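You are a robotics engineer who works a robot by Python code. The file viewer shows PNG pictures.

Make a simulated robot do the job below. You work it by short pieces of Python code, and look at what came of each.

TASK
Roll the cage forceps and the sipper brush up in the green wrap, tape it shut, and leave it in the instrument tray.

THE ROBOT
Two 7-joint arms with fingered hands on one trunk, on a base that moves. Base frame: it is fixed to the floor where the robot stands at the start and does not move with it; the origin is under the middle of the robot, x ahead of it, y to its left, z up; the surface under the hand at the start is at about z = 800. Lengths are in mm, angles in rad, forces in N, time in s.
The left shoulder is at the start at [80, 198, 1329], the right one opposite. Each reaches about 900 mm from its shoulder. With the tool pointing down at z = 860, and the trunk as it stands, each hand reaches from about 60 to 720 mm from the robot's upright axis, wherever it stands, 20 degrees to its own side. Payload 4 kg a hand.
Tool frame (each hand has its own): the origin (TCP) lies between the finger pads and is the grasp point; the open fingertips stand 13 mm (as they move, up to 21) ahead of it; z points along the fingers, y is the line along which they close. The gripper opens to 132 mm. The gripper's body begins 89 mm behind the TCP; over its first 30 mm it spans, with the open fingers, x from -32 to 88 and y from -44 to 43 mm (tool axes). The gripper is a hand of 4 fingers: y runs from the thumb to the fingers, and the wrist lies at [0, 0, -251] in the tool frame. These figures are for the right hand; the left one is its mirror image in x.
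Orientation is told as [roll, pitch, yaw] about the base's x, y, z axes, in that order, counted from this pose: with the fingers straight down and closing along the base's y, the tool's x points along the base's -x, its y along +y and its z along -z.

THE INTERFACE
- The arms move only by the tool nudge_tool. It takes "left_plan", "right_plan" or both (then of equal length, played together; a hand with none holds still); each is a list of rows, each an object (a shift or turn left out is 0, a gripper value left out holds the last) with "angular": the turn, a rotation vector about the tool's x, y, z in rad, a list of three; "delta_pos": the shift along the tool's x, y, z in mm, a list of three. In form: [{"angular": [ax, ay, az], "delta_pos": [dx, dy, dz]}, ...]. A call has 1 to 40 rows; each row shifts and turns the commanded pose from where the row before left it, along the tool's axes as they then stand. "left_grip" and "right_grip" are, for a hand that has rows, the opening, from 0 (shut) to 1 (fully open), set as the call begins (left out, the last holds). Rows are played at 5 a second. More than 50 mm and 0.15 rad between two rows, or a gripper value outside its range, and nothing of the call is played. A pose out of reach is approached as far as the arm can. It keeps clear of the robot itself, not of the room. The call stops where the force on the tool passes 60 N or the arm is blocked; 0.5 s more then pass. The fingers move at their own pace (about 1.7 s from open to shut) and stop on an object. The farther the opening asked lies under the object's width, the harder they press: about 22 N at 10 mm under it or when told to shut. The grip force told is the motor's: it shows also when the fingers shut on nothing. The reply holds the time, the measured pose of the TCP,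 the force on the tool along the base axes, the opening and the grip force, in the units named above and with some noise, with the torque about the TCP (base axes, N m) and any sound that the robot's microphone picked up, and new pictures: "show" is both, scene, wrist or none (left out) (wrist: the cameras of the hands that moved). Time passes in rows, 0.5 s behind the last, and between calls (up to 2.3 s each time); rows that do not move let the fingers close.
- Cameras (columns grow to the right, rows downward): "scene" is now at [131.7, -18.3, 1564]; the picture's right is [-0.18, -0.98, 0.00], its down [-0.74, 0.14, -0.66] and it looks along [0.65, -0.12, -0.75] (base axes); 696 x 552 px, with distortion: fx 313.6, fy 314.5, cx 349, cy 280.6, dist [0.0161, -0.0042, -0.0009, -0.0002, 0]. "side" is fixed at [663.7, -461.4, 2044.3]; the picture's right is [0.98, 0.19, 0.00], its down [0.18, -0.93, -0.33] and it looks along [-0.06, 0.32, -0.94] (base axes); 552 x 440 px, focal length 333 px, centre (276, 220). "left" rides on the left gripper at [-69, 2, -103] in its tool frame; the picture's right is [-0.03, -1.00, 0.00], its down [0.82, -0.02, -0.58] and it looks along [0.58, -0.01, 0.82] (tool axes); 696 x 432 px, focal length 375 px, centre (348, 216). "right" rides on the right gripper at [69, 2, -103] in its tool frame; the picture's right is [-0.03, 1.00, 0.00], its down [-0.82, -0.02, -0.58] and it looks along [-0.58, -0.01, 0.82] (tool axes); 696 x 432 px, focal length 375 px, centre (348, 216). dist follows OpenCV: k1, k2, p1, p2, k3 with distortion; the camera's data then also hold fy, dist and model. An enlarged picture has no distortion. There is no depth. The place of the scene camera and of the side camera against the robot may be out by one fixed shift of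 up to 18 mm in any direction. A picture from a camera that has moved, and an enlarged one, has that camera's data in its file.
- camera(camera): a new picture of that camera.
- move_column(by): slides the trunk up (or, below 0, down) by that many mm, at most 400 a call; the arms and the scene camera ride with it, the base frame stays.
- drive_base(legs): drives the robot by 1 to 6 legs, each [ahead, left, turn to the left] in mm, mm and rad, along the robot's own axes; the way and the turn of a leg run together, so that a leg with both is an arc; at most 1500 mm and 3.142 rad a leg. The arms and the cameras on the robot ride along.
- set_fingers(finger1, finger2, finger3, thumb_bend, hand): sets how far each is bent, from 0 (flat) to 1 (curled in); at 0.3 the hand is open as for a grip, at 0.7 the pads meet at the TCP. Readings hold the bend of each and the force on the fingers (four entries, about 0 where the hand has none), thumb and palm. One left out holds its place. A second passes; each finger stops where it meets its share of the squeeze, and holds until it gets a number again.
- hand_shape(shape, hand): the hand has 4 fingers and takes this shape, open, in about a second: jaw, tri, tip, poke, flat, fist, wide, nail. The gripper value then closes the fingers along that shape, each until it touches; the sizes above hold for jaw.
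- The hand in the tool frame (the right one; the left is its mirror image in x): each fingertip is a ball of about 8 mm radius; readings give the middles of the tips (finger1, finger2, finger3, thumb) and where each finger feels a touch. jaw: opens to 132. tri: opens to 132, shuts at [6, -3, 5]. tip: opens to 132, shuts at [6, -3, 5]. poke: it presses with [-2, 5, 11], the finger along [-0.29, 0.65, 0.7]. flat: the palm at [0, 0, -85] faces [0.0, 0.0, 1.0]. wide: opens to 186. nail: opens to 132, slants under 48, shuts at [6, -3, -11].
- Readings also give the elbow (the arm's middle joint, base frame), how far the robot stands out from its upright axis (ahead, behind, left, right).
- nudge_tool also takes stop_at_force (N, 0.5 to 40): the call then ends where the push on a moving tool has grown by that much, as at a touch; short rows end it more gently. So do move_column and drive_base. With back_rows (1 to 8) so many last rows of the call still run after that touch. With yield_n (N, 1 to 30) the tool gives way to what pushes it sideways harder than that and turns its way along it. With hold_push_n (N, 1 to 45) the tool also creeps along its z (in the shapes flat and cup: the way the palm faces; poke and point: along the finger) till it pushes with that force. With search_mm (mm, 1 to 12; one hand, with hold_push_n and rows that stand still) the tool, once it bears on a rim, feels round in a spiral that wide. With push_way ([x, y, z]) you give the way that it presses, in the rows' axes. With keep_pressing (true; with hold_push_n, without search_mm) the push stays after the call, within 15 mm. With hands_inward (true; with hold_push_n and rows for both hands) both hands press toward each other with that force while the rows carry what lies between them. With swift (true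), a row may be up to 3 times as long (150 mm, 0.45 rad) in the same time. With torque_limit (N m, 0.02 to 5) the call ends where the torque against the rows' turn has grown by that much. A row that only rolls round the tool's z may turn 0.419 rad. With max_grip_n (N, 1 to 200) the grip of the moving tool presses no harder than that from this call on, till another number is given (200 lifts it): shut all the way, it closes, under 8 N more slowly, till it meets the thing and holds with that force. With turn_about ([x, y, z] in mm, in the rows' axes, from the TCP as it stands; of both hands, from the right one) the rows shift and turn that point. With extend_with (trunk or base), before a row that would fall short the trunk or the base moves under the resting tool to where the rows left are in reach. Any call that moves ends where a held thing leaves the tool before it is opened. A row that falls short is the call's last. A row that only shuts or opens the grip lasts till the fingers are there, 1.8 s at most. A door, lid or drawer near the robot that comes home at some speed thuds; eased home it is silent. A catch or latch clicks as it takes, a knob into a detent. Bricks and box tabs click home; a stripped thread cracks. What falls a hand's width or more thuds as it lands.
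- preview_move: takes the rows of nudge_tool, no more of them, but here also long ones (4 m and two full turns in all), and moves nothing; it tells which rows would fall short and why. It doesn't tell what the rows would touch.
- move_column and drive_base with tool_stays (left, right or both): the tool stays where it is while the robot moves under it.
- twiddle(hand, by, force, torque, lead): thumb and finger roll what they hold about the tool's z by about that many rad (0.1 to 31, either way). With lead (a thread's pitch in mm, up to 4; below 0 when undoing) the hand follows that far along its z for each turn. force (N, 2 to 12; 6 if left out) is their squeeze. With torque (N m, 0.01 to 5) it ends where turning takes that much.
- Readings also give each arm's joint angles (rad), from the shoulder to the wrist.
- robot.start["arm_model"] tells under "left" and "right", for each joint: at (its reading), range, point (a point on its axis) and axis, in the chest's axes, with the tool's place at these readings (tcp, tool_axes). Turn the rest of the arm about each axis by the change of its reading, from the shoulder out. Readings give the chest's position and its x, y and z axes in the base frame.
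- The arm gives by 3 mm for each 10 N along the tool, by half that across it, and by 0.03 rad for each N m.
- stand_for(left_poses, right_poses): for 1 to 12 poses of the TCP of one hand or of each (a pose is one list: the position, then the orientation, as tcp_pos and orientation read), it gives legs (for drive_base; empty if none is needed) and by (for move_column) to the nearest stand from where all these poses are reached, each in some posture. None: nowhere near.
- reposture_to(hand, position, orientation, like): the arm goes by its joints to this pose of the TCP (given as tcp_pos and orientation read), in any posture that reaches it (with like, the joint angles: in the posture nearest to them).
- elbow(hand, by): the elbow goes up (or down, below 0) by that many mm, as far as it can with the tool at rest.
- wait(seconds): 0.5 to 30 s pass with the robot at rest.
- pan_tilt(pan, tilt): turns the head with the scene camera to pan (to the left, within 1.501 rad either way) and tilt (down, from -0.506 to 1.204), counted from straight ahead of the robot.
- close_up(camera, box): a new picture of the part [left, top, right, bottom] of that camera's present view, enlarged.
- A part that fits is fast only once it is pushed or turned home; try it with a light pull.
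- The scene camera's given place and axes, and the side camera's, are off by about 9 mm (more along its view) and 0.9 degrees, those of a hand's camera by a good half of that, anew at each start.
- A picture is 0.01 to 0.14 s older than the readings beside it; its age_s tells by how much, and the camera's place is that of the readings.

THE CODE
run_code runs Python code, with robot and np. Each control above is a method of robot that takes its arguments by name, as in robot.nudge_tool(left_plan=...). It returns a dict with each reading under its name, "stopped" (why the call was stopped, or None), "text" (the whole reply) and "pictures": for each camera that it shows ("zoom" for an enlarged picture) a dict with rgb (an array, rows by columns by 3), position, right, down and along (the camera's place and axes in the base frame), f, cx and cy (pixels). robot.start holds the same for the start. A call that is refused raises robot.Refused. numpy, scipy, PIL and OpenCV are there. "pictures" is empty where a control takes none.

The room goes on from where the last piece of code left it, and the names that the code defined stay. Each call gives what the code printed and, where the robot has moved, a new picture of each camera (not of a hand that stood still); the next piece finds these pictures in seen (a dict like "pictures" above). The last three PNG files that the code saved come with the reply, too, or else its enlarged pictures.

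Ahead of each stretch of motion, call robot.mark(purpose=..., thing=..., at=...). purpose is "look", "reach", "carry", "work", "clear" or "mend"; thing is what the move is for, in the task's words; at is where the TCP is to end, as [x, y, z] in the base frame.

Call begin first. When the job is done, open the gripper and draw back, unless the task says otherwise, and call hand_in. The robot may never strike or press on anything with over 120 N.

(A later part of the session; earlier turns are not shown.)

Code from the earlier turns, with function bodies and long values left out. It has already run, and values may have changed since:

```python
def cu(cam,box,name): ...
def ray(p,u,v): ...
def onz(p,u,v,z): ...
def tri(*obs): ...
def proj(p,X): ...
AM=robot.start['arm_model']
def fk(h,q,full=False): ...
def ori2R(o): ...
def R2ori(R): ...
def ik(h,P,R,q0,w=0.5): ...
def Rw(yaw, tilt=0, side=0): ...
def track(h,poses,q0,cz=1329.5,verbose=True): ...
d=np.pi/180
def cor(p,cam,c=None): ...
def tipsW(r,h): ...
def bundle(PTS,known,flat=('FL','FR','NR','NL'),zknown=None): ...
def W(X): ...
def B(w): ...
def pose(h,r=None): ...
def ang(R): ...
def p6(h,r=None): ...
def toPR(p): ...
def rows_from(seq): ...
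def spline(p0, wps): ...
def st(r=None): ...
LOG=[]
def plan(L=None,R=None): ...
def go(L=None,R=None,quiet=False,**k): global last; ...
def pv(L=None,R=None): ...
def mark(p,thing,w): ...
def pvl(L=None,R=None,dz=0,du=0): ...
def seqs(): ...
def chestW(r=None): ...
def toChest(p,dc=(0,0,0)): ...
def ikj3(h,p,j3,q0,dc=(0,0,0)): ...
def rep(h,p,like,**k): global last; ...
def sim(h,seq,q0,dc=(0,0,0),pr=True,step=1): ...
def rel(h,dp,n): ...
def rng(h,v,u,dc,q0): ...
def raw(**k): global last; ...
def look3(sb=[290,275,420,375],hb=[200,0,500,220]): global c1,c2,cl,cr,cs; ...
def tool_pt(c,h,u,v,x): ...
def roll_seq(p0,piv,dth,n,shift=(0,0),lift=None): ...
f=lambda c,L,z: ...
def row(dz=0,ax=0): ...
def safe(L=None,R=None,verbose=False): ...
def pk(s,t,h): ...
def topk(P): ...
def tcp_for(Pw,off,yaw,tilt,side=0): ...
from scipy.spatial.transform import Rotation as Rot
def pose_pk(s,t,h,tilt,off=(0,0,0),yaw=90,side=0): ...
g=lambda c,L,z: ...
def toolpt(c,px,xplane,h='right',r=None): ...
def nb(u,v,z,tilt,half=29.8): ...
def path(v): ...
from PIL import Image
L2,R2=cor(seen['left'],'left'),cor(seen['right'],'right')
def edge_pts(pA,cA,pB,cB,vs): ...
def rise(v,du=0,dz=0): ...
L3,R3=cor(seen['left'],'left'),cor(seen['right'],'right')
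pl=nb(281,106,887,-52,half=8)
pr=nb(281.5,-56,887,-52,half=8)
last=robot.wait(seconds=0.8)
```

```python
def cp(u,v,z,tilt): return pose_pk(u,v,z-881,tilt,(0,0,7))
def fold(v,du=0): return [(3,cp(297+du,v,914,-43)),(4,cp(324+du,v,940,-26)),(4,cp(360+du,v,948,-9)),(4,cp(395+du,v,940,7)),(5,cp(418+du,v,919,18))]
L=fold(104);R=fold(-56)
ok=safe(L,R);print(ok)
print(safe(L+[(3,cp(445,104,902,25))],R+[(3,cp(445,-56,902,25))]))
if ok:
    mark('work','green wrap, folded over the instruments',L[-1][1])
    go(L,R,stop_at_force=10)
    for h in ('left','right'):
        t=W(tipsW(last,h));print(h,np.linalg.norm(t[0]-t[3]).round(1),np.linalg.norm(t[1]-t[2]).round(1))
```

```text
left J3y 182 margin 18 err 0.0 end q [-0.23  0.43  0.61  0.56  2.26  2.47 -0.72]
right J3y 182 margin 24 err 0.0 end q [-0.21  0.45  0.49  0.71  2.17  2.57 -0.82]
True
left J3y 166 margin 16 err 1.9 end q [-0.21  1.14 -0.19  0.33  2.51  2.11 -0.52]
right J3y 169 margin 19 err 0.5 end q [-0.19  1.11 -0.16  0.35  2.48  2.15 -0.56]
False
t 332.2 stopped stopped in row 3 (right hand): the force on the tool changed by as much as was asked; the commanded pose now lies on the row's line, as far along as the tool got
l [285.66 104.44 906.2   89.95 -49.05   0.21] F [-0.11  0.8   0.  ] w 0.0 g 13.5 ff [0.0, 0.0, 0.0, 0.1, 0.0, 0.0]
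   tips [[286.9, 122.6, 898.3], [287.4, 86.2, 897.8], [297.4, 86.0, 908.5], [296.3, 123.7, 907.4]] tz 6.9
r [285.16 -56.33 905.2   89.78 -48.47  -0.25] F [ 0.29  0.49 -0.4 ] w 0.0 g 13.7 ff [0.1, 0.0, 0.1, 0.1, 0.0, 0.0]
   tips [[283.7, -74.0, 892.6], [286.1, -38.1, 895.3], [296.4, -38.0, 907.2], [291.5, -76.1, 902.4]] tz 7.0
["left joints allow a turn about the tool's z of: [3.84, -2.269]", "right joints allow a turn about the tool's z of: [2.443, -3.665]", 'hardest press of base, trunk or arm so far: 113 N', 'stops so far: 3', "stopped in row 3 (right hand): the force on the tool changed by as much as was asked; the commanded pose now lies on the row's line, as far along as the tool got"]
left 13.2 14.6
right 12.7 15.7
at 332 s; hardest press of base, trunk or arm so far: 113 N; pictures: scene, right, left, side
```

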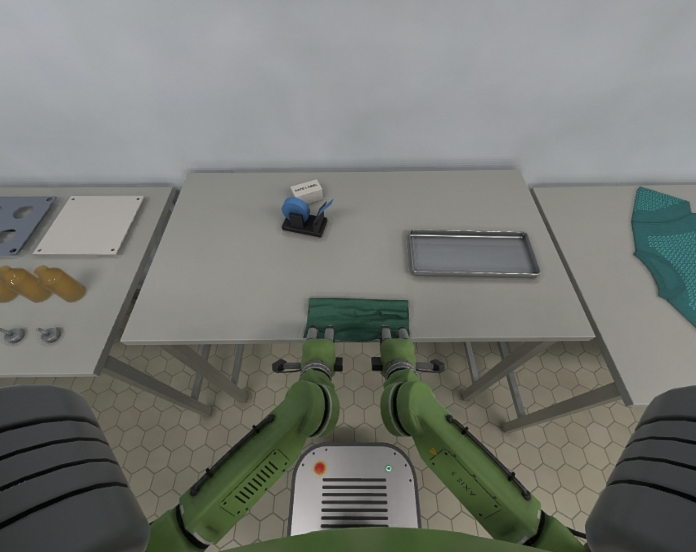

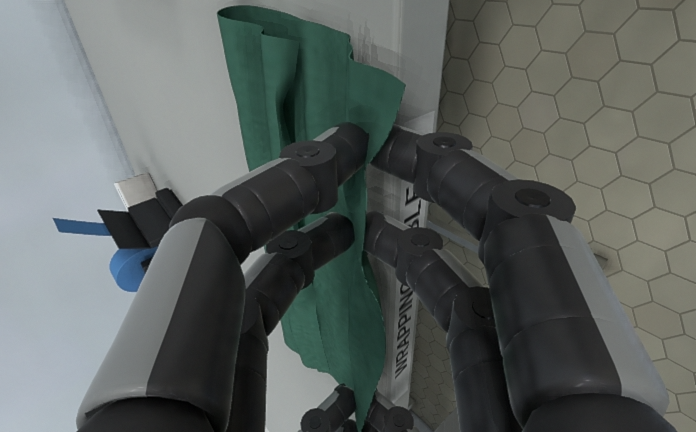

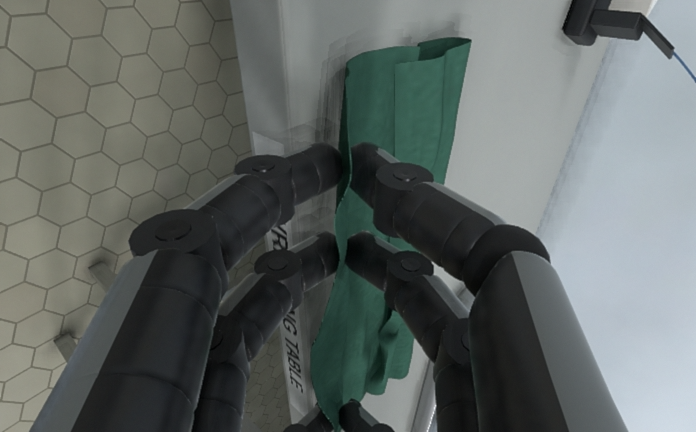

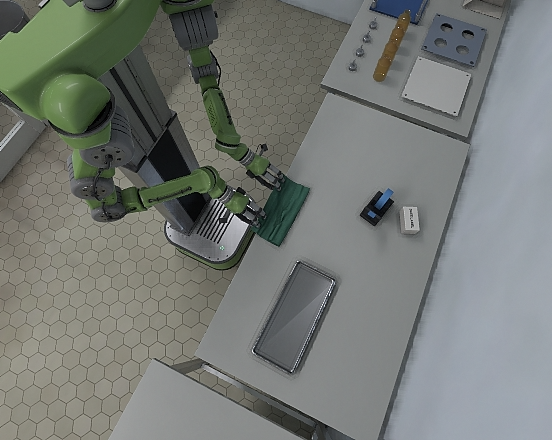

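```python
print(last['left_joint angles'],last['right_joint angles'])
def fold1(v): return [(3,cp(299,v,919,-38)),(5,cp(321,v,936,-15))]
L=fold1(104);R=fold1(-56)
ok=safe(L,R);print(ok)
if ok:
    mark('work','green wrap, folded over the instruments',cp(418,104,919,18))
    go(L,R)
    for h in ('left','right'):
        t=W(tipsW(last,h));print(h,np.linalg.norm(t[0]-t[3]).round(1),np.linalg.norm(t[1]-t[2]).round(1))
```

```text
[-0.796, -0.75, 0.421, 1.918, 2.124, 1.21, 0.654] [-0.759, -0.651, 0.216, 2.051, 2.155, 1.22, 0.597]
left J3y 231 margin 43 err 0.0 end q [-0.41 -0.51  0.87  1.59  2.31  2.12 -0.35]
right J3y 221 margin 43 err 0.0 end q [-0.38 -0.39  0.65  1.76  2.26  2.22 -0.44]
True
t 337.1 stopped None
l [320.42 104.75 941.7   89.84 -14.84   0.2 ] F [1.43 0.48 1.2 ] w 0.0 g 14.1 ff [0.1, 0.1, 0.0, 0.0, 0.1, 0.0]
   tips [[315.6, 123.6, 932.0], [317.1, 86.5, 933.8], [331.3, 86.2, 937.0], [328.2, 123.3, 937.8]] tz 7.0
r [319.79 -55.95 941.5   90.21 -15.07  -0.06] F [-0.33 -1.12 -0.7 ] w 0.0 g 13.7 ff [0.0, 0.0, 0.1, 0.1, 0.0, 0.0]
   tips [[312.7, -74.0, 932.7], [316.2, -37.9, 932.5], [329.5, -37.8, 936.1], [323.7, -75.6, 935.6]] tz 7.2
["left joints allow a turn about the tool's z of: [2.793, -3.491]", "right joints allow a turn about the tool's z of: [3.491, -2.793]", 'hardest press of base, trunk or arm so far: 113 N', 'stops so far: 3']
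left 13.9 14.6
right 11.5 13.7
at 337 s; hardest press of base, trunk or arm so far: 113 N; pictures: scene, right, left, side
```

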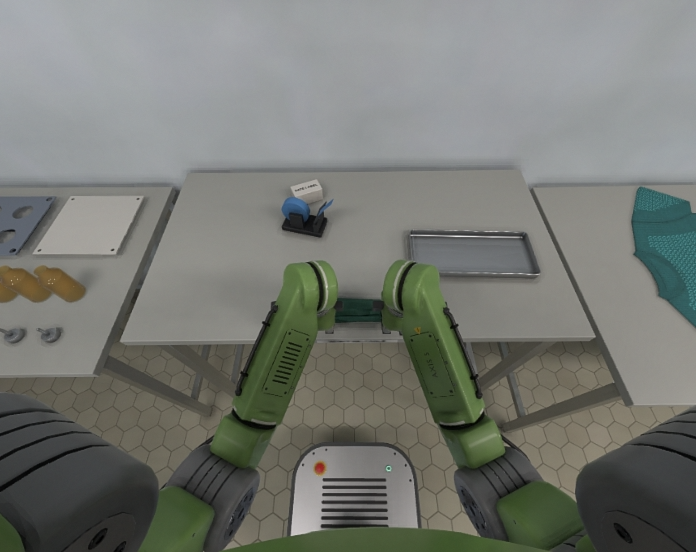

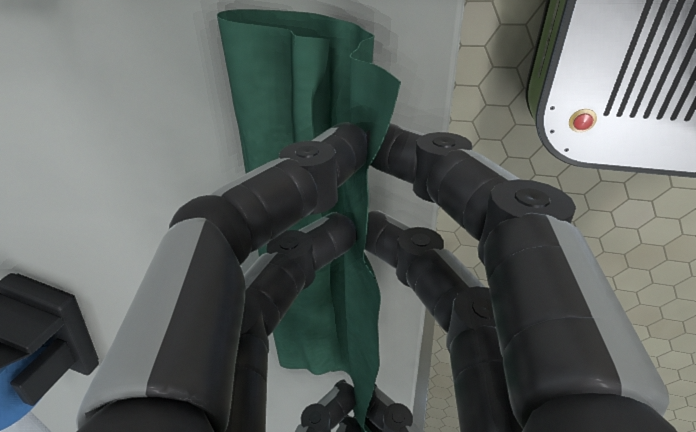

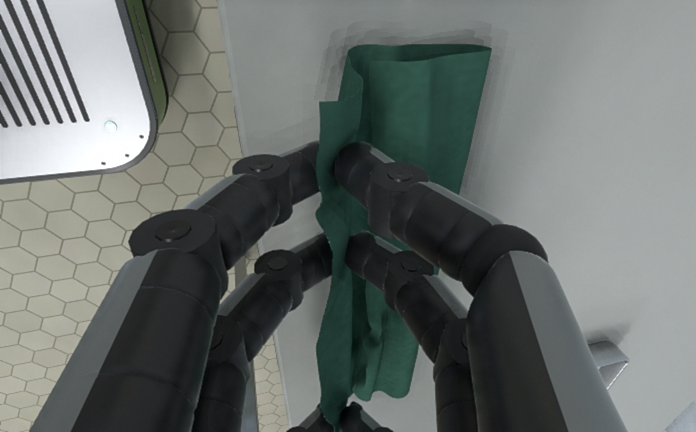

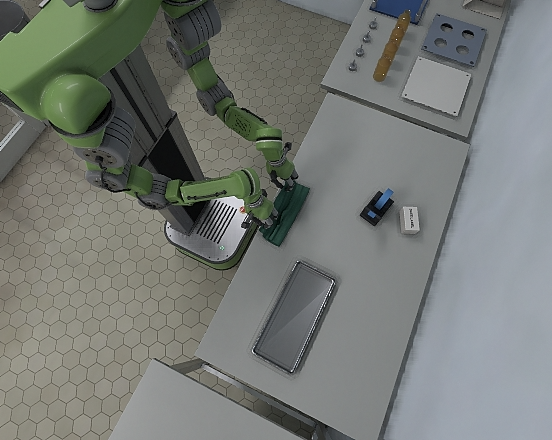

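```python
last=robot.drive_base(legs=[[75,0,0]]);LOG.append(last);st()
print(chestW())
for h in ('left','right'):
    t=W(tipsW(last,h));print(h,np.linalg.norm(t[0]-t[3]).round(1),np.linalg.norm(t[1]-t[2]).round(1))
for h in ('left','right'):
    Image.fromarray(robot.camera(camera=h)['pictures'][h]['rgb']).save('a_'+h+'.png')
```

```text
t 341.5 stopped None
l [397.53 104.36 938.7   89.9  -14.73   0.21] F [ 0.29 -0.34  0.  ] w 0.0 g 13.8 ff [0.0, 0.0, 0.0, 0.1, 0.1, 0.0]
   tips [[392.7, 123.2, 929.0], [394.2, 86.1, 930.8], [408.5, 85.9, 934.0], [405.3, 123.0, 934.8]] tz 7.0
r [397.6  -56.26 940.4   90.24 -14.95  -0.17] F [ 0.61 -0.36 -0.1 ] w 0.0 g 14.1 ff [0.0, 0.0, 0.1, 0.0, 0.1, 0.0]
   tips [[390.5, -74.3, 931.6], [394.0, -38.2, 931.4], [407.3, -38.1, 935.0], [401.5, -76.0, 934.6]] tz 7.2
['hardest press of base, trunk or arm so far: 113 N', 'stops so far: 3']
(array([ -23.85,   29.11, 1394.5 ]), array([[ 1., -0.,  0.],
       [ 0.,  1., -0.],
       [-0.,  0.,  1.]]))
left 13.9 14.6
right 11.5 13.7
at 342 s; hardest press of base, trunk or arm so far: 113 N; pictures: scene, right, left, side, a_left.png, a_right.png
```

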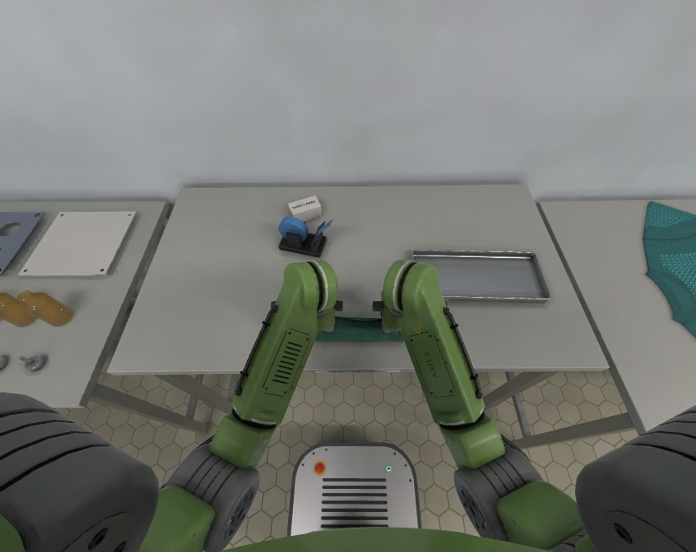

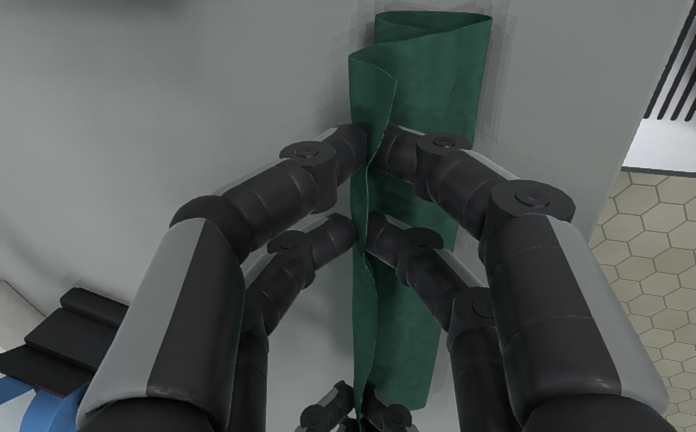

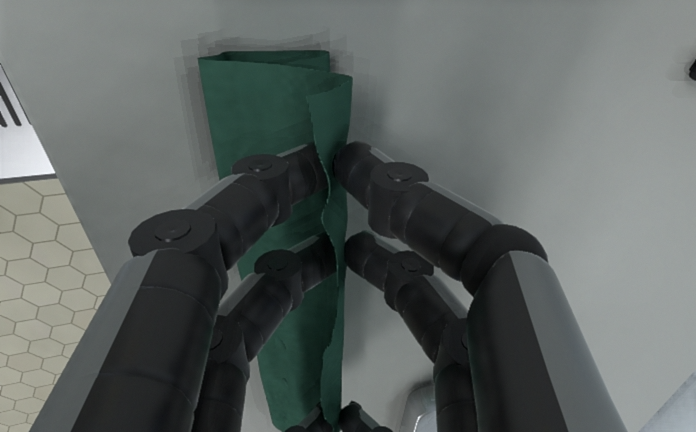

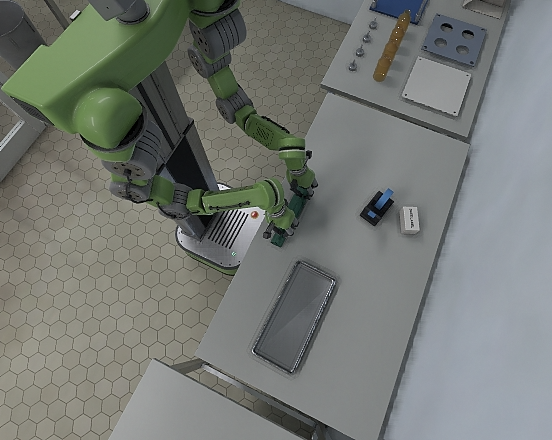

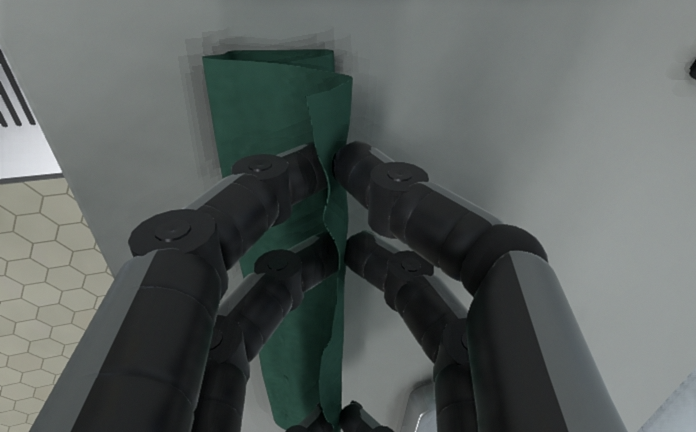

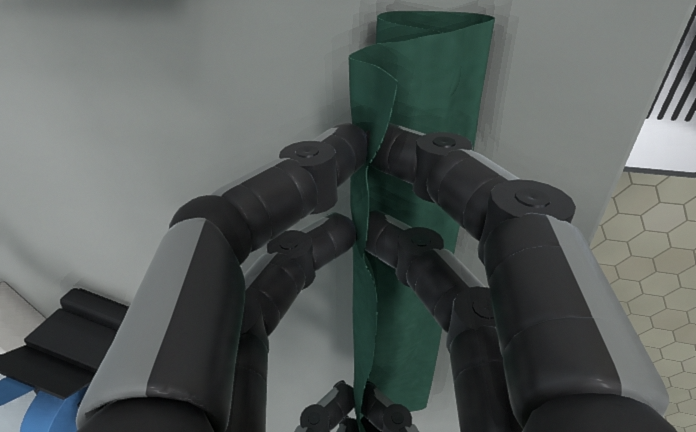

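```python
L4=cor(robot.camera(camera='left')['pictures']['left'],'left');R4=cor(robot.camera(camera='right')['pictures']['right'],'right')
print('near fold L',f(L4,[(203,57),(220,170),(262,400),(272,428)],886),'rear',f(L4,[(333,51)],887))
print('near fold R',f(R4,[(494,18),(475,140),(458,240),(427,408)],886),'rear',f(R4,[(377,15)],888))
p=cu('left',[190,20,370,130],'zl');p=cu('right',[340,0,520,110],'zr')
```

```text
near fold L [[358.0, 149.0], [356.0, 103.0], [352.0, -86.0], [355.0, -130.0]] rear [[406.0, 150.0]]
near fold R [[356.0, -106.0], [354.0, -58.0], [353.0, -1.0], [353.0, 175.0]] rear [[399.0, -107.0]]
at 346 s; hardest press of base, trunk or arm so far: 113 N; pictures: zl.png, zr.png
```

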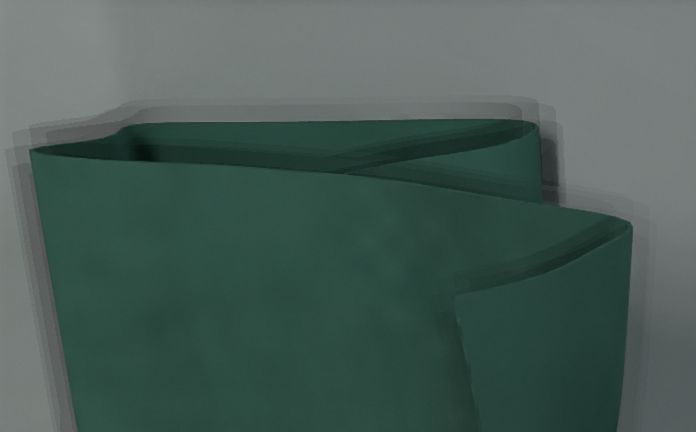

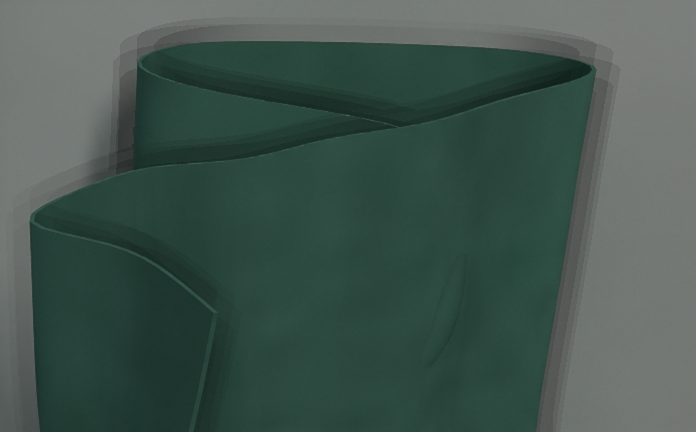

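```python
def fold2(v,du=0): return [(4,cp(415+du,v,921,6)),(5,cp(431+du,v,904,24))]
L=fold2(104.5,2);R=fold2(-56,-1)
ok=safe(L,R);print(ok)
if ok:
    mark('work','green wrap, folded over the instruments',L[-1][1])
    go(L,R)
    for h in ('left','right'):
        t=W(tipsW(last,h));print(h,np.linalg.norm(t[0]-t[3]).round(1),np.linalg.norm(t[1]-t[2]).round(1))
```

```text
left J3y 189 margin 21 err 0.0 end q [-0.25  0.21  0.8   0.58  2.15  2.65 -0.83]
right J3y 190 margin 23 err 0.0 end q [-0.23  0.2   0.72  0.71  2.02  2.78 -0.97]
True
t 349.1 stopped None
l [432.55 104.84 912.5   89.77  24.06   0.16] F [ 0.47 -0.6  -0.1 ] w 0.0 g 14.0 ff [0.0, 0.0, 0.1, 0.0, 0.0, 0.0]
   tips [[422.7, 123.7, 908.0], [425.0, 86.6, 908.5], [438.1, 86.3, 902.0], [436.2, 123.4, 904.6]] tz 7.0
r [430.69 -56.28 912.1   90.11  24.06   0.08] F [ 0.69 -0.65  0.  ] w 0.0 g 14.3 ff [0.0, 0.0, 0.1, 0.0, 0.0, 0.0]
   tips [[418.4, -74.2, 908.8], [421.1, -38.7, 907.7], [434.7, -38.6, 903.1], [430.0, -76.0, 905.0]] tz 7.3
["left joints allow a turn about the tool's z of: [2.443, -4.014]", "right joints allow a turn about the tool's z of: [4.014, -2.269]", 'hardest press of base, trunk or arm so far: 113 N', 'stops so far: 3']
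left 13.9 14.6
right 12.3 14.4
at 349 s; hardest press of base, trunk or arm so far: 113 N; pictures: scene, right, left, side
```

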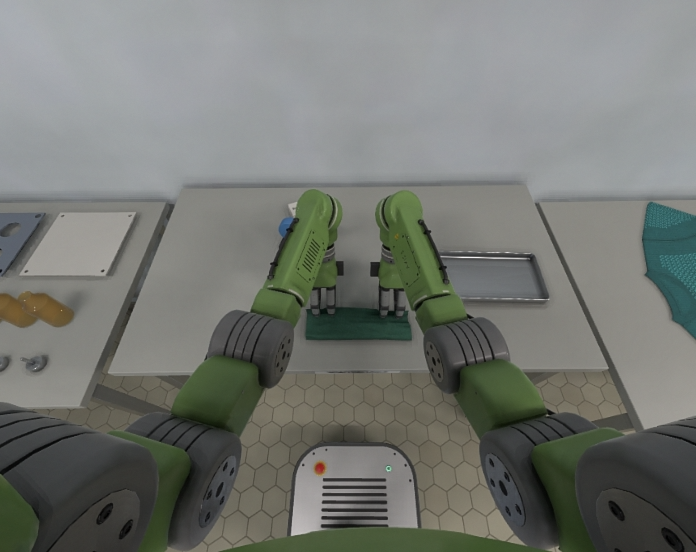

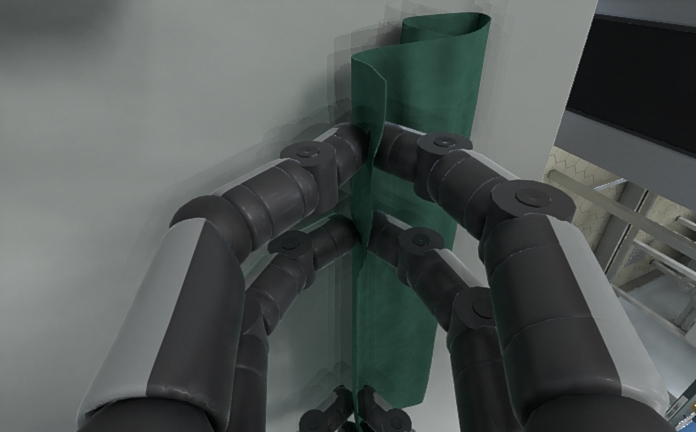

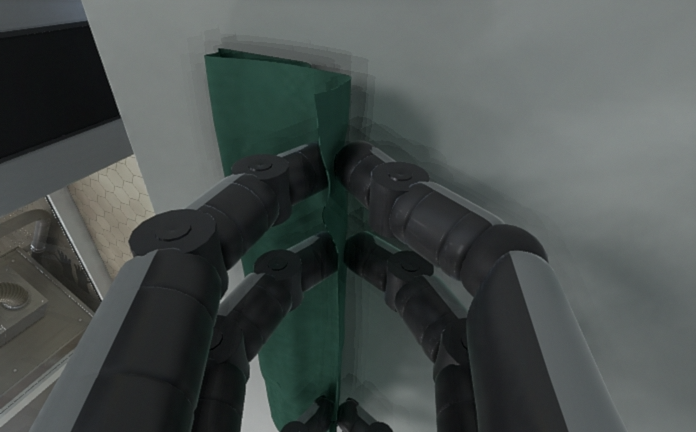

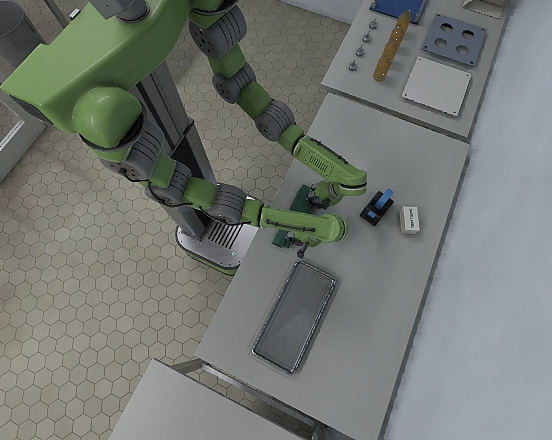

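```python
L5=cor(robot.camera(camera='left')['pictures']['left'],'left');R5=cor(robot.camera(camera='right')['pictures']['right'],'right')
print('near fold L',f(L5,[(205,57),(222,170),(262,380),(272,420)],888),'rear',f(L5,[(308,63)],887))
print('near fold R',f(R5,[(491,20),(474,140),(456,240),(422,402)],888),'rear',f(R5,[(403,22)],888))
x,e=tri((R4,494,18),(R5,491,20));print(W(x),e)
p=cu('left',[190,20,370,130],'zl');p=cu('right',[340,0,520,110],'zr')
Sz=cu('scene',[295,280,425,360],'zs')
```

```text
near fold L [[368.0, 148.0], [365.0, 100.0], [363.0, -72.0], [365.0, -129.0]] rear [[411.0, 151.0]]
near fold R [[362.0, -105.0], [360.0, -56.0], [360.0, 4.0], [364.0, 175.0]] rear [[401.0, -108.0]]
[ 355.37 -104.31  880.27] [0.7, 0.7]
at 353 s; hardest press of base, trunk or arm so far: 113 N; pictures: zl.png, zr.png, zs.png
```

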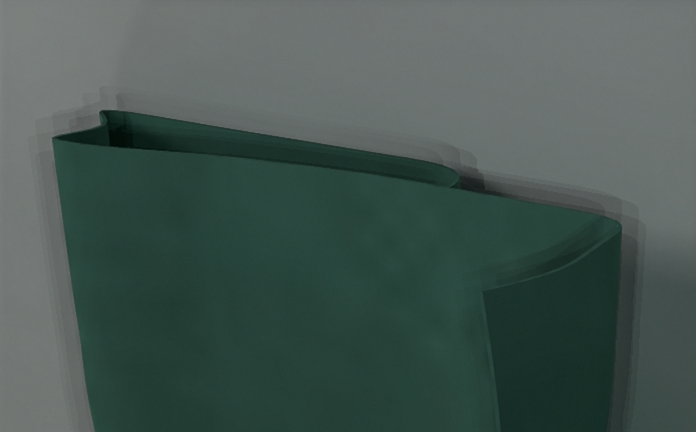

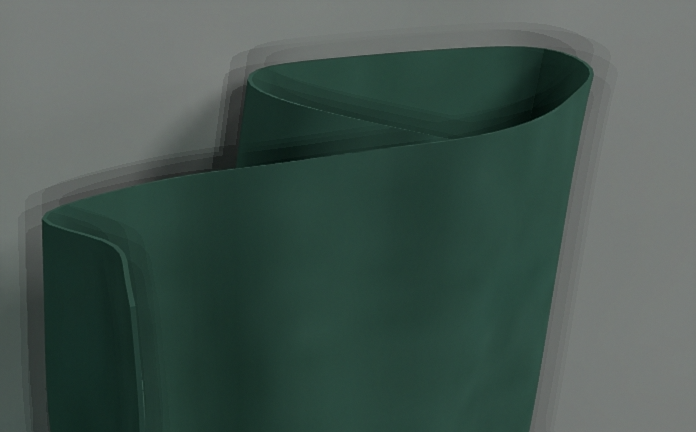

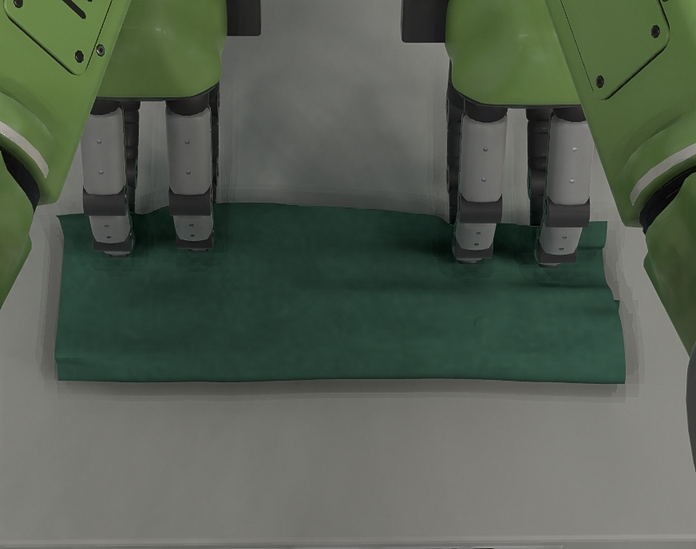

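```python
L=[(3,cp(432,104.5,903,24))];R=[(3,cp(434,-56,903,24))]
ok=safe(L,R);print(ok)
if ok:
    go(L,R,quiet=True)
    mark('clear','green wrap',cp(470,104,915,0))
    L=[(2,cp(432,104.5,903,24)),(3,cp(444,104.5,903,16))];R=[(2,cp(434,-56,903,24)),(3,cp(446,-56,903,16))]
    go(L,R,left_grip=0.2,right_grip=0.2)
```

```text
left J3y 189 margin 39 err 0.0 end q [-0.25  0.22  0.77  0.59  2.16  2.63 -0.82]
right J3y 188 margin 38 err 0.0 end q [-0.23  0.25  0.65  0.73  2.04  2.76 -0.95]
True
t 358.4 stopped None
l [444.49 103.84 909.    89.75  15.76   0.13] F [ 0.44 -0.09 -0.7 ] w 26.8 g 0.0 ff [0.1, 0.1, 0.0, 0.0, 0.0, 0.1]
   tips [[422.3, 121.9, 909.6], [422.2, 85.8, 909.6], [463.2, 85.7, 898.3], [463.5, 122.0, 898.5]] tz 5.3
r [447.99 -55.26 910.4   89.81  15.53  -0.3 ] F [-0.44 -1.46  0.  ] w 26.1 g 0.1 ff [0.0, 0.0, 0.0, 0.0, 0.1, 0.0]
   tips [[426.7, -73.0, 911.5], [425.7, -37.1, 911.1], [468.0, -37.2, 898.6], [466.6, -74.5, 900.0]] tz 5.2
["left joints allow a turn about the tool's z of: [2.443, -4.014]", "right joints allow a turn about the tool's z of: [4.014, -2.443]", 'hardest press of base, trunk or arm so far: 113 N', 'stops so far: 3']
at 358 s; hardest press of base, trunk or arm so far: 113 N; pictures: scene, right, left, side
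```

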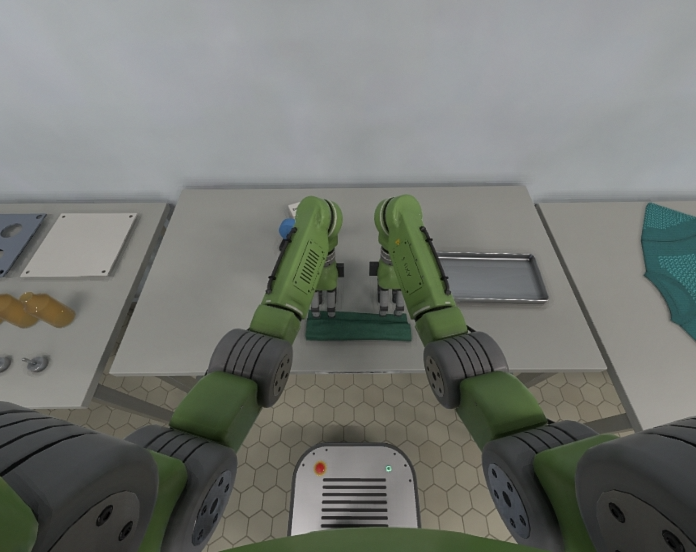

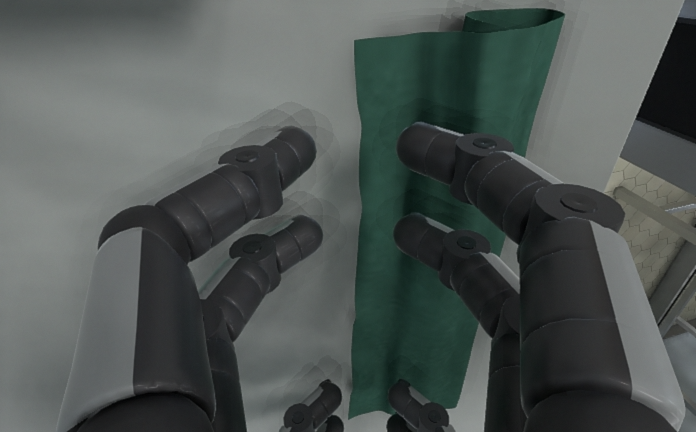

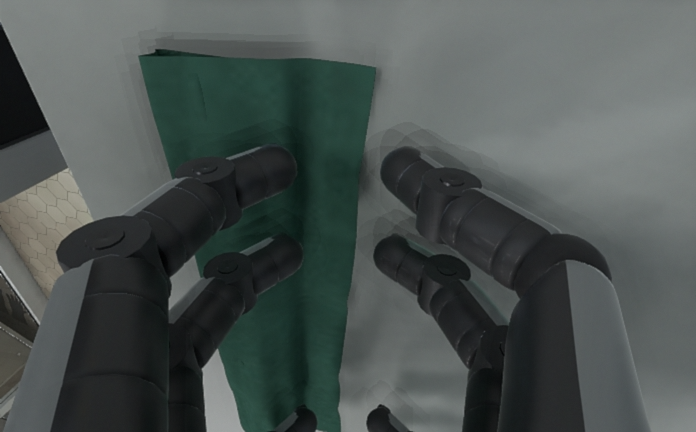

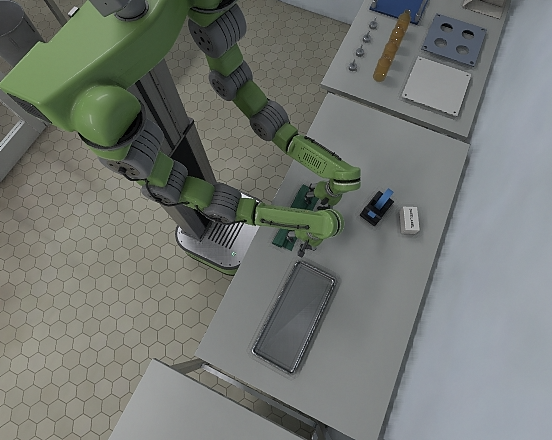

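```python
L6=cor(seen['left'],'left');R6=cor(seen['right'],'right')
print('near fold L',f(L6,[(140,57),(170,160),(220,350),(245,428)],888),'tail',f(L6,[(376,68),(362,170),(350,290),(340,410)],882))
print('near fold R',f(R6,[(565,12),(530,125),(478,310),(455,408)],888),'rear',f(R6,[(464,18)],888),'tail',f(R6,[(355,41),(359,130),(357,230),(353,340),(349,416)],882))
p=cu('left',[130,20,390,180],'zl');p=cu('right',[340,0,580,150],'zr')
Sz=cu('scene',[295,280,425,360],'zs')
Sk=cor(Sz,'scene')
```

```text
near fold L [[366.0, 149.0], [366.0, 108.0], [363.0, -25.0], [365.0, -126.0]] tail [[450.0, 151.0], [447.0, 113.0], [444.0, 47.0], [440.0, -69.0]]
near fold R [[361.0, -108.0], [363.0, -65.0], [365.0, 54.0], [362.0, 174.0]] rear [[402.0, -109.0]] tail [[439.0, -103.0], [438.0, -71.0], [439.0, -22.0], [443.0, 61.0], [448.0, 150.0]]
at 358 s; hardest press of base, trunk or arm so far: 113 N; pictures: zl.png, zr.png, zs.png
```

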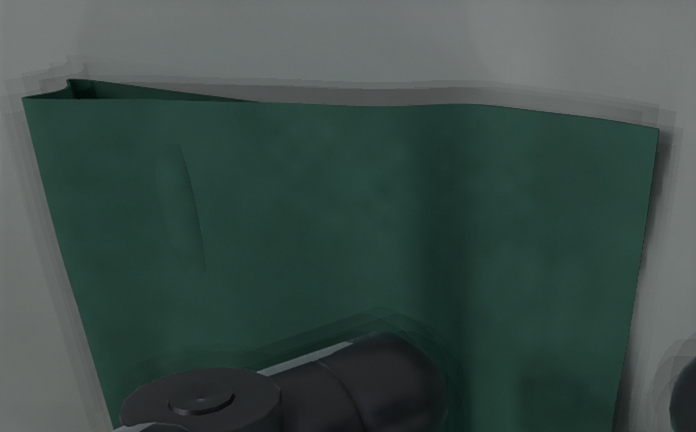

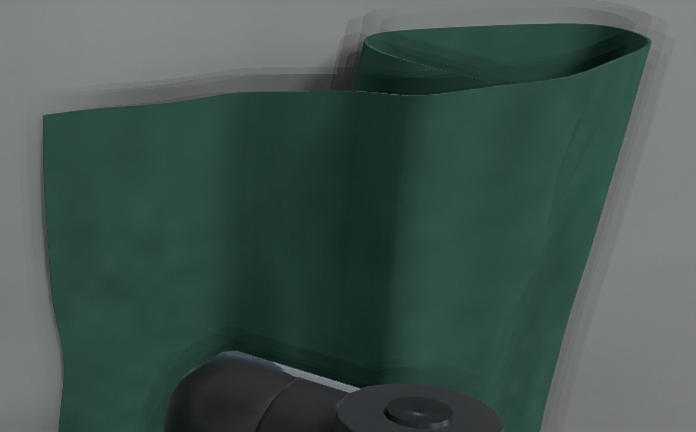

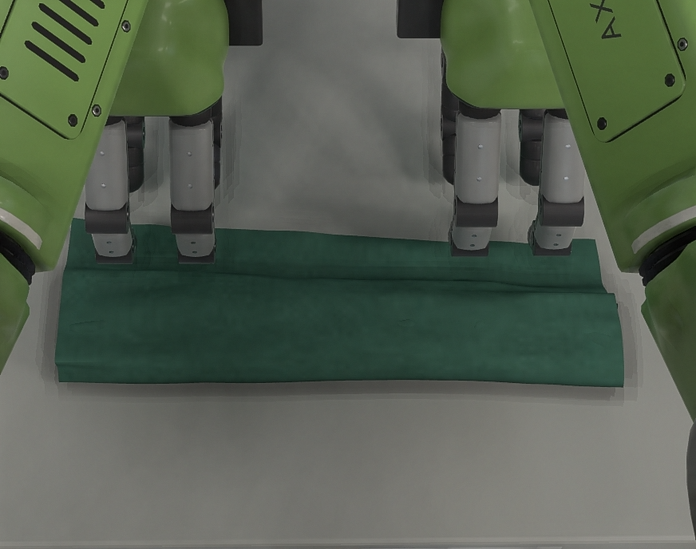

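```python
for j in robot.start['arm_model']['right']['joints'] if 'joints' in robot.start['arm_model']['right'] else []: print(j)
print(robot.start['arm_model']['right'].keys())
Tz=cu('scene',[270,190,345,265],'zt');Ts=cu('side',[350,175,425,240],'zs')
```

```text
dict_keys(['at', 'range', 'point', 'axis', 'slides', 'tcp', 'tool_axes'])
at 358 s; hardest press of base, trunk or arm so far: 113 N; pictures: zt.png, zs.png
```

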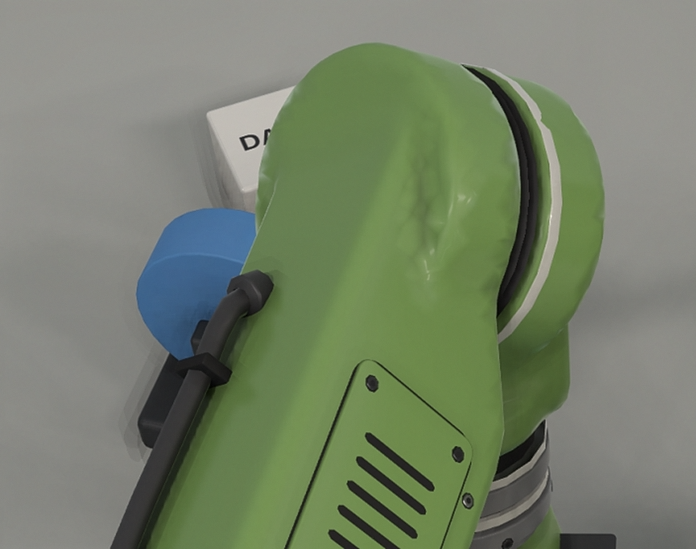

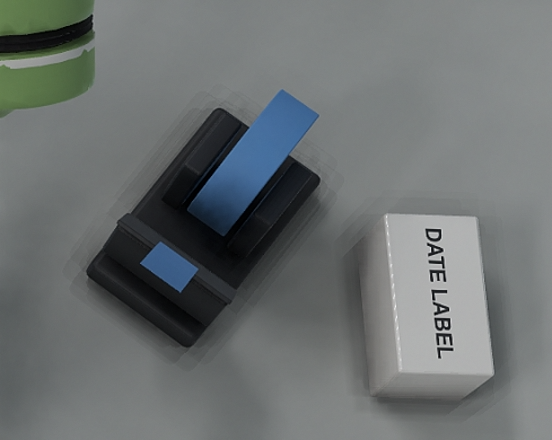

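```python
print(np.array(AM['right']['range']))
def poseRP(Rm,P,off): return np.r_[np.array(P,float)-Rm@np.array(off,float),ang(Rm)]
ta=np.array([-0.145,-0.605,0.783]);ta/=np.linalg.norm(ta)
tw=np.array([0.97,-0.24,0.0]);tw-=ta*(tw@ta);tw/=np.linalg.norm(tw);tn=np.cross(ta,tw)
TT=np.array([634.5,89.8,1007.6])
Rt=np.c_[-tw,tn,-ta];print(np.linalg.det(Rt),ang(Rt))
pg=poseRP(Rt,TT-9*ta,(-18,0,5));ppre=poseRP(Rt,TT+28*ta,(-18,0,5))
def lay(u,v,z,tilt,side=0,yaw=90): return pose_pk(u,v,z-881,tilt,(-18,0,6),yaw,side)
def arms(pl,pr,dc,ql=None,qr=None):
    out={}
    for h,p,q in (('left',pl,ql),('right',pr,qr)):
        q=np.array(last[h+'_joint angles']) if q is None else q
        P,R=toChest(p,dc);q,e=ik(h,P,R,q,w=2);Pp,Rr,pts=fk(h,q,True)
        out[h]=(q,e,[pts[1],pts[3],pts[5],Pp-89*Rr[:,2]])
    def samp(c): return np.vstack([np.linspace(a,b,12) for a,b in zip(c[:-1],c[1:])])
    A,Bq=samp(out['left'][2]),samp(out['right'][2]);D=np.linalg.norm(A[:,None]-Bq[None],axis=2)
    i,j=np.unravel_index(D.argmin(),D.shape)
    return out,D.min(),(i,j)
pp=pose_pk(428,22,8,3,(18,-74,5));print('left press',pp,'tips?',np.array(last['left_fingertips']))
for dc in ((0,0,0),(40,0,0),(70,0,0),(70,0,40),(100,0,0)):
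    for tl in (25,32,38):
        o,dm,ij=arms(pp,lay(468,22,902,tl),dc)
        print(dc,tl,'R',o['right'][0],round(o['right'][1],1),'L',o['left'][0],round(o['left'][1],1),'dist',round(dm),ij)
    o,dm,ij=arms(pp,pg,dc);print(dc,'grasp',o['right'][0],round(o['right'][1],1),round(dm))
```

```text
[[-1.87  1.87]
 [-1.15  2.16]
 [-0.45  1.66]
 [ 0.03  2.57]
 [-2.86  2.86]
 [-2.86  2.86]
 [-3.    3.  ]]
1.0 [-17.35 -10.49  37.23]
left press [354.36  40.   897.87  90.     3.     0.  ] tips? [[-18.   21.6   5.5]
 [ 18.1  21.5   5.4]
 [ 18.1 -21.    5.2]
 [-18.2 -21.1   5. ]]
(0, 0, 0) 25 R [-0.31  0.62  0.29  0.59  2.31  2.48 -0.63] 0.1 L [-0.53 -0.29  0.79  1.31  2.29  2.36 -0.35] 0.0 dist 102 (np.int64(23), np.int64(16))
(0, 0, 0) 32 R [-0.3   1.   -0.08  0.38  2.45  2.32 -0.55] 0.4 L [-0.53 -0.29  0.79  1.31  2.29  2.36 -0.35] 0.0 dist 119 (np.int64(23), np.int64(15))
(0, 0, 0) 38 R [-0.29  1.11 -0.21  0.33  2.48  2.32 -0.56] 18.8 L [-0.53 -0.29  0.79  1.31  2.29  2.36 -0.35] 0.0 dist 128 (np.int64(23), np.int64(16))
(0, 0, 0) grasp [-0.28  0.77 -0.21  1.45  2.81  2.11  1.5 ] 69.4 121
(40, 0, 0) 25 R [-0.34  0.35  0.53  0.71  2.18  2.66 -0.74] 0.0 L [-0.59 -0.4   0.79  1.44  2.27  2.39 -0.3 ] 0.0 dist 104 (np.int64(23), np.int64(16))
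(40, 0, 0) 32 R [-0.32  0.54  0.38  0.55  2.2   2.67 -0.77] 0.0 L [-0.59 -0.4   0.79  1.44  2.27  2.39 -0.3 ] 0.0 dist 111 (np.int64(23), np.int64(15))
(40, 0, 0) 38 R [-0.31  0.8   0.11  0.43  2.29  2.59 -0.73] 0.1 L [-0.59 -0.4   0.79  1.44  2.27  2.39 -0.3 ] 0.0 dist 121 (np.int64(23), np.int64(15))
(40, 0, 0) grasp [-0.29  0.67 -0.21  1.6   2.81  2.17  1.49] 56.8 124
(70, 0, 0) 25 R [-0.36  0.18  0.68  0.76  2.12  2.75 -0.79] 0.0 L [-0.65 -0.48  0.78  1.54  2.26  2.4  -0.26] 0.0 dist 108 (np.int64(23), np.int64(16))
(70, 0, 0) 32 R [-0.34  0.33  0.61  0.58  2.12  2.78 -0.84] 0.0 L [-0.65 -0.48  0.78  1.54  2.26  2.4  -0.26] 0.0 dist 114 (np.int64(23), np.int64(15))
(70, 0, 0) 38 R [-0.33  0.51  0.46  0.45  2.14  2.78 -0.86] 0.0 L [-0.65 -0.48  0.78  1.54  2.26  2.4  -0.26] 0.0 dist 120 (np.int64(23), np.int64(15))
(70, 0, 0) grasp [-0.3   0.59 -0.21  1.71  2.81  2.2   1.5 ] 48.8 128
(70, 0, 40) 25 R [-0.36  0.27  0.47  0.8   2.29  2.54 -0.63] 0.0 L [-0.65 -0.45  0.7   1.48  2.39  2.21 -0.13] 0.0 dist 109 (np.int64(23), np.int64(16))
(70, 0, 40) 32 R [-0.34  0.44  0.35  0.64  2.3   2.56 -0.67] 0.0 L [-0.65 -0.45  0.7   1.48  2.39  2.21 -0.13] 0.0 dist 117 (np.int64(23), np.int64(15))
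(70, 0, 40) 38 R [-0.33  0.67  0.15  0.49  2.37  2.5  -0.65] 0.1 L [-0.65 -0.45  0.7   1.48  2.39  2.21 -0.13] 0.0 dist 127 (np.int64(23), np.int64(15))
(70, 0, 40) grasp [-0.32  0.56 -0.21  1.66  2.81  2.11  1.53] 64.5 128
(100, 0, 0) 25 R [-0.38  0.03  0.82  0.8   2.08  2.8  -0.81] 0.0 L [-0.71 -0.55  0.76  1.63  2.26  2.41 -0.2 ] 0.0 dist 113 (np.int64(23), np.int64(17))
(100, 0, 0) 32 R [-0.36  0.15  0.81  0.57  2.11  2.81 -0.84] 0.0 L [-0.71 -0.55  0.76  1.63  2.26  2.41 -0.2 ] 0.0 dist 118 (np.int64(23), np.int64(15))
(100, 0, 0) 38 R [-0.35  0.29  0.73  0.4   2.13  2.81 -0.86] 0.0 L [-0.71 -0.55  0.76  1.63  2.26  2.41 -0.2 ] 0.0 dist 124 (np.int64(23), np.int64(15))
(100, 0, 0) grasp [-0.31  0.51 -0.21  1.82  2.81  2.23  1.51] 42.0 133
at 358 s; hardest press of base, trunk or arm so far: 113 N; pictures: none, as the robot has not moved
```

```python
print(np.round(AM['right']['point']),np.round(AM['right']['axis'],2),AM['right']['at'],AM['right']['tcp'])
def Rphi(phi,psi=0):
    # approach turned by phi in the tape's plane (towards coming from the robot's side); psi: extra lean about the tape's width
    z=-ta*np.cos(phi*d)+tw*np.sin(phi*d);y=tn;x=np.cross(y,z)
    return Rot.from_rotvec(tw*psi*d).as_matrix()@np.c_[x,y,z]
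qr=np.array(last['right_joint angles'])
for dc in ((0,0,0),(70,0,0),(70,60,0),(70,0,-60)):
  for phi in (-20,0,15,30,45):
    row_=[]
    for psi in (0,-15,-30,15):
        p=poseRP(Rphi(phi,psi),TT-9*ta,(-18,0,5));P,R=toChest(p,dc);q,e=ik('right',P,R,qr,w=1)
        row_.append('%5.1f(q5 %.2f)'%(e,q[4]))
    print(dc,phi,row_,np.round(ang(Rphi(phi,-15))))
```

```text
[[  76. -197.  100.]
 [  76. -197.    0.]
 [ 172. -313.  -74.]
 [ 275. -437. -133.]
 [ 341. -517. -142.]
 [ 469. -671.  -88.]
 [ 469. -671. -158.]] [[ 0.   -0.   -1.  ]
 [-0.77 -0.64 -0.  ]
 [-0.77 -0.64 -0.  ]
 [-0.77 -0.64 -0.  ]
 [ 0.62 -0.74  0.26]
 [ 0.86 -0.14 -0.5 ]
 [ 0.01 -0.   -1.  ]] [0.87912, 1.11125, -0.10612, 0.82868, 2.29127, 2.3164, -0.1597] [470.1, -671.3, -339.1]
(0, 0, 0) -20 [' 81.9(q5 2.81)', ' 41.4(q5 2.81)', ' 39.7(q5 2.81)', '132.7(q5 2.81)'] [-6. 16. 26.]
(0, 0, 0) 0 [' 69.4(q5 2.81)', '  6.5(q5 2.81)', '  0.0(q5 2.62)', '136.6(q5 2.81)'] [-15.  -6.  23.]
(0, 0, 0) 15 [' 50.9(q5 2.81)', '  0.0(q5 2.78)', '  0.0(q5 2.48)', '113.8(q5 2.81)'] [-20. -21.  18.]
(0, 0, 0) 30 [' 20.8(q5 2.81)', '  0.0(q5 2.65)', '  0.0(q5 2.36)', ' 69.9(q5 2.81)'] [-24. -35.  13.]
(0, 0, 0) 45 ['  0.0(q5 2.67)', '  0.0(q5 2.43)', '  0.0(q5 2.20)', ' 12.1(q5 2.81)'] [-26. -49.   6.]
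(70, 0, 0) -20 [' 49.3(q5 2.81)', '  0.1(q5 2.81)', '  0.0(q5 2.62)', '103.4(q5 2.81)'] [-6. 16. 26.]
(70, 0, 0) 0 [' 48.8(q5 2.81)', '  0.0(q5 2.76)', '  0.0(q5 2.42)', '118.4(q5 2.81)'] [-15.  -6.  23.]
(70, 0, 0) 15 [' 34.3(q5 2.81)', '  0.0(q5 2.69)', '  0.0(q5 2.34)', ' 98.2(q5 2.81)'] [-20. -21.  18.]
(70, 0, 0) 30 ['  5.9(q5 2.81)', '  0.0(q5 2.55)', '  0.0(q5 2.25)', ' 54.5(q5 2.81)'] [-24. -35.  13.]
(70, 0, 0) 45 ['  0.0(q5 2.56)', '  0.0(q5 2.33)', '  0.0(q5 2.11)', '  0.0(q5 2.79)'] [-26. -49.   6.]
(70, 60, 0) -20 [' 29.1(q5 2.81)', '  0.0(q5 2.72)', '  0.0(q5 2.43)', ' 79.0(q5 2.81)'] [-6. 16. 26.]
(70, 60, 0) 0 [' 42.8(q5 2.81)', '  0.0(q5 2.73)', '  0.0(q5 2.34)', '111.5(q5 2.81)'] [-15.  -6.  23.]
(70, 60, 0) 15 [' 40.0(q5 2.81)', '  0.0(q5 2.71)', '  0.0(q5 2.34)', '107.4(q5 2.81)'] [-20. -21.  18.]
(70, 60, 0) 30 [' 21.1(q5 2.81)', '  0.0(q5 2.63)', '  0.0(q5 2.30)', ' 73.7(q5 2.81)'] [-24. -35.  13.]
(70, 60, 0) 45 ['  0.0(q5 2.72)', '  0.0(q5 2.44)', '  0.0(q5 2.18)', ' 20.2(q5 2.81)'] [-26. -49.   6.]
(70, 0, -60) -20 [' 25.3(q5 2.81)', '  0.0(q5 2.68)', '  0.0(q5 2.38)', ' 80.5(q5 2.81)'] [-6. 16. 26.]
(70, 0, -60) 0 [' 26.1(q5 2.81)', '  0.0(q5 2.62)', '  0.0(q5 2.21)', ' 96.0(q5 2.81)'] [-15.  -6.  23.]
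(70, 0, -60) 15 [' 13.8(q5 2.81)', '  0.0(q5 2.56)', '  0.0(q5 2.18)', ' 79.0(q5 2.81)'] [-20. -21.  18.]
(70, 0, -60) 30 ['  0.0(q5 2.79)', '  0.0(q5 2.46)', '  0.0(q5 2.14)', ' 42.5(q5 2.81)'] [-24. -35.  13.]
(70, 0, -60) 45 ['  0.0(q5 2.52)', '  0.0(q5 2.28)', '  0.0(q5 2.04)', '  0.0(q5 2.76)'] [-26. -49.   6.]
at 358 s; hardest press of base, trunk or arm so far: 113 N; pictures: none, as the robot has not moved
```

```python
Rg=Rphi(0,-24)
pg=poseRP(Rg,TT-9*ta,(-18,0,5));ppre=poseRP(Rg,TT-9*ta,(-18,0,5+38))
print(pg,ppre)
L=[(4,[446,105,935,90,8,0]),(8,[400,110,972,90,0,0]),(8,[388,110,975,90,0,0])]
R=[(4,[455,-52,940,86,9,0]),(8,[520,5,1030,35,-2,6]),(8,ppre)]
ok=safe(L,R,verbose=False);print(ok)
print(safe(None,R+[(4,pg)]))
sq=spline(p6('left'),L);sr=spline(p6('right'),R);ql=qr_=None
for i in range(0,21,2):
    o,dm,ij=arms(sq[i],sr[i],(0,0,0),ql,qr_);ql,qr_=o['left'][0],o['right'][0];print(i,round(dm),ij,qr_)
```

```text
[ 618.04   98.3  1005.46  -14.17   -3.31   14.09] [ 615.91   89.05 1042.25  -14.17   -3.31   14.09]
left J3y 193 margin 20 err 0.0 end q [-0.33 -0.44  1.12  1.28  2.09  2.58 -0.72]
right J3y 154 margin 4 err 0.0 end q [-0.34  0.87  0.07  0.96  2.59  2.18  1.44]
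True
right J3y 152 margin 2 err 0.0 end q [-0.35  0.9  -0.    0.88  2.69  2.01  1.53]
right hand would fall short: row 15, 16, 17, 18, 19, 20, 21 (row 15: the arm would meet the other arm; short by 19.0 mm and 0.14 rad; the last pose is in reach with the trunk moved by -100.0 mm; with extend_with the robot looks for a place from which the rows are in reach)
right fingertips at the last pose, as now bent (base frame): [[868.0, 19.0, 1005.0], [900.0, 2.0, 1006.0], [880.0, -35.0, 994.0], [848.0, -17.0, 996.0]]
False
0 157 (np.int64(23), np.int64(23)) [-0.24  0.15  0.66  0.89  2.15  2.59 -0.8 ]
2 158 (np.int64(23), np.int64(23)) [-0.25  0.09  0.71  0.96  2.12  2.61 -0.78]
4 157 (np.int64(35), np.int64(35)) [-0.25  0.05  0.75  1.02  2.1   2.62 -0.74]
6 154 (np.int64(34), np.int64(35)) [-0.27  0.05  0.78  1.08  2.07  2.66 -0.63]
8 152 (np.int64(33), np.int64(35)) [-0.28  0.09  0.76  1.14  2.04  2.71 -0.42]
10 156 (np.int64(32), np.int64(35)) [-0.3   0.18  0.69  1.19  2.03  2.74 -0.14]
12 161 (np.int64(23), np.int64(20)) [-0.31  0.3   0.57  1.22  2.08  2.72  0.15]
14 158 (np.int64(23), np.int64(19)) [-0.32  0.43  0.43  1.21  2.17  2.64  0.45]
16 156 (np.int64(23), np.int64(18)) [-0.32  0.56  0.31  1.17  2.3   2.52  0.78]
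18 153 (np.int64(23), np.int64(17)) [-0.33  0.7   0.2   1.08  2.44  2.36  1.11]
20 152 (np.int64(23), np.int64(16)) [-0.34  0.86  0.09  0.94  2.6   2.18  1.44]
at 358 s; hardest press of base, trunk or arm so far: 113 N; pictures: scene, side
```

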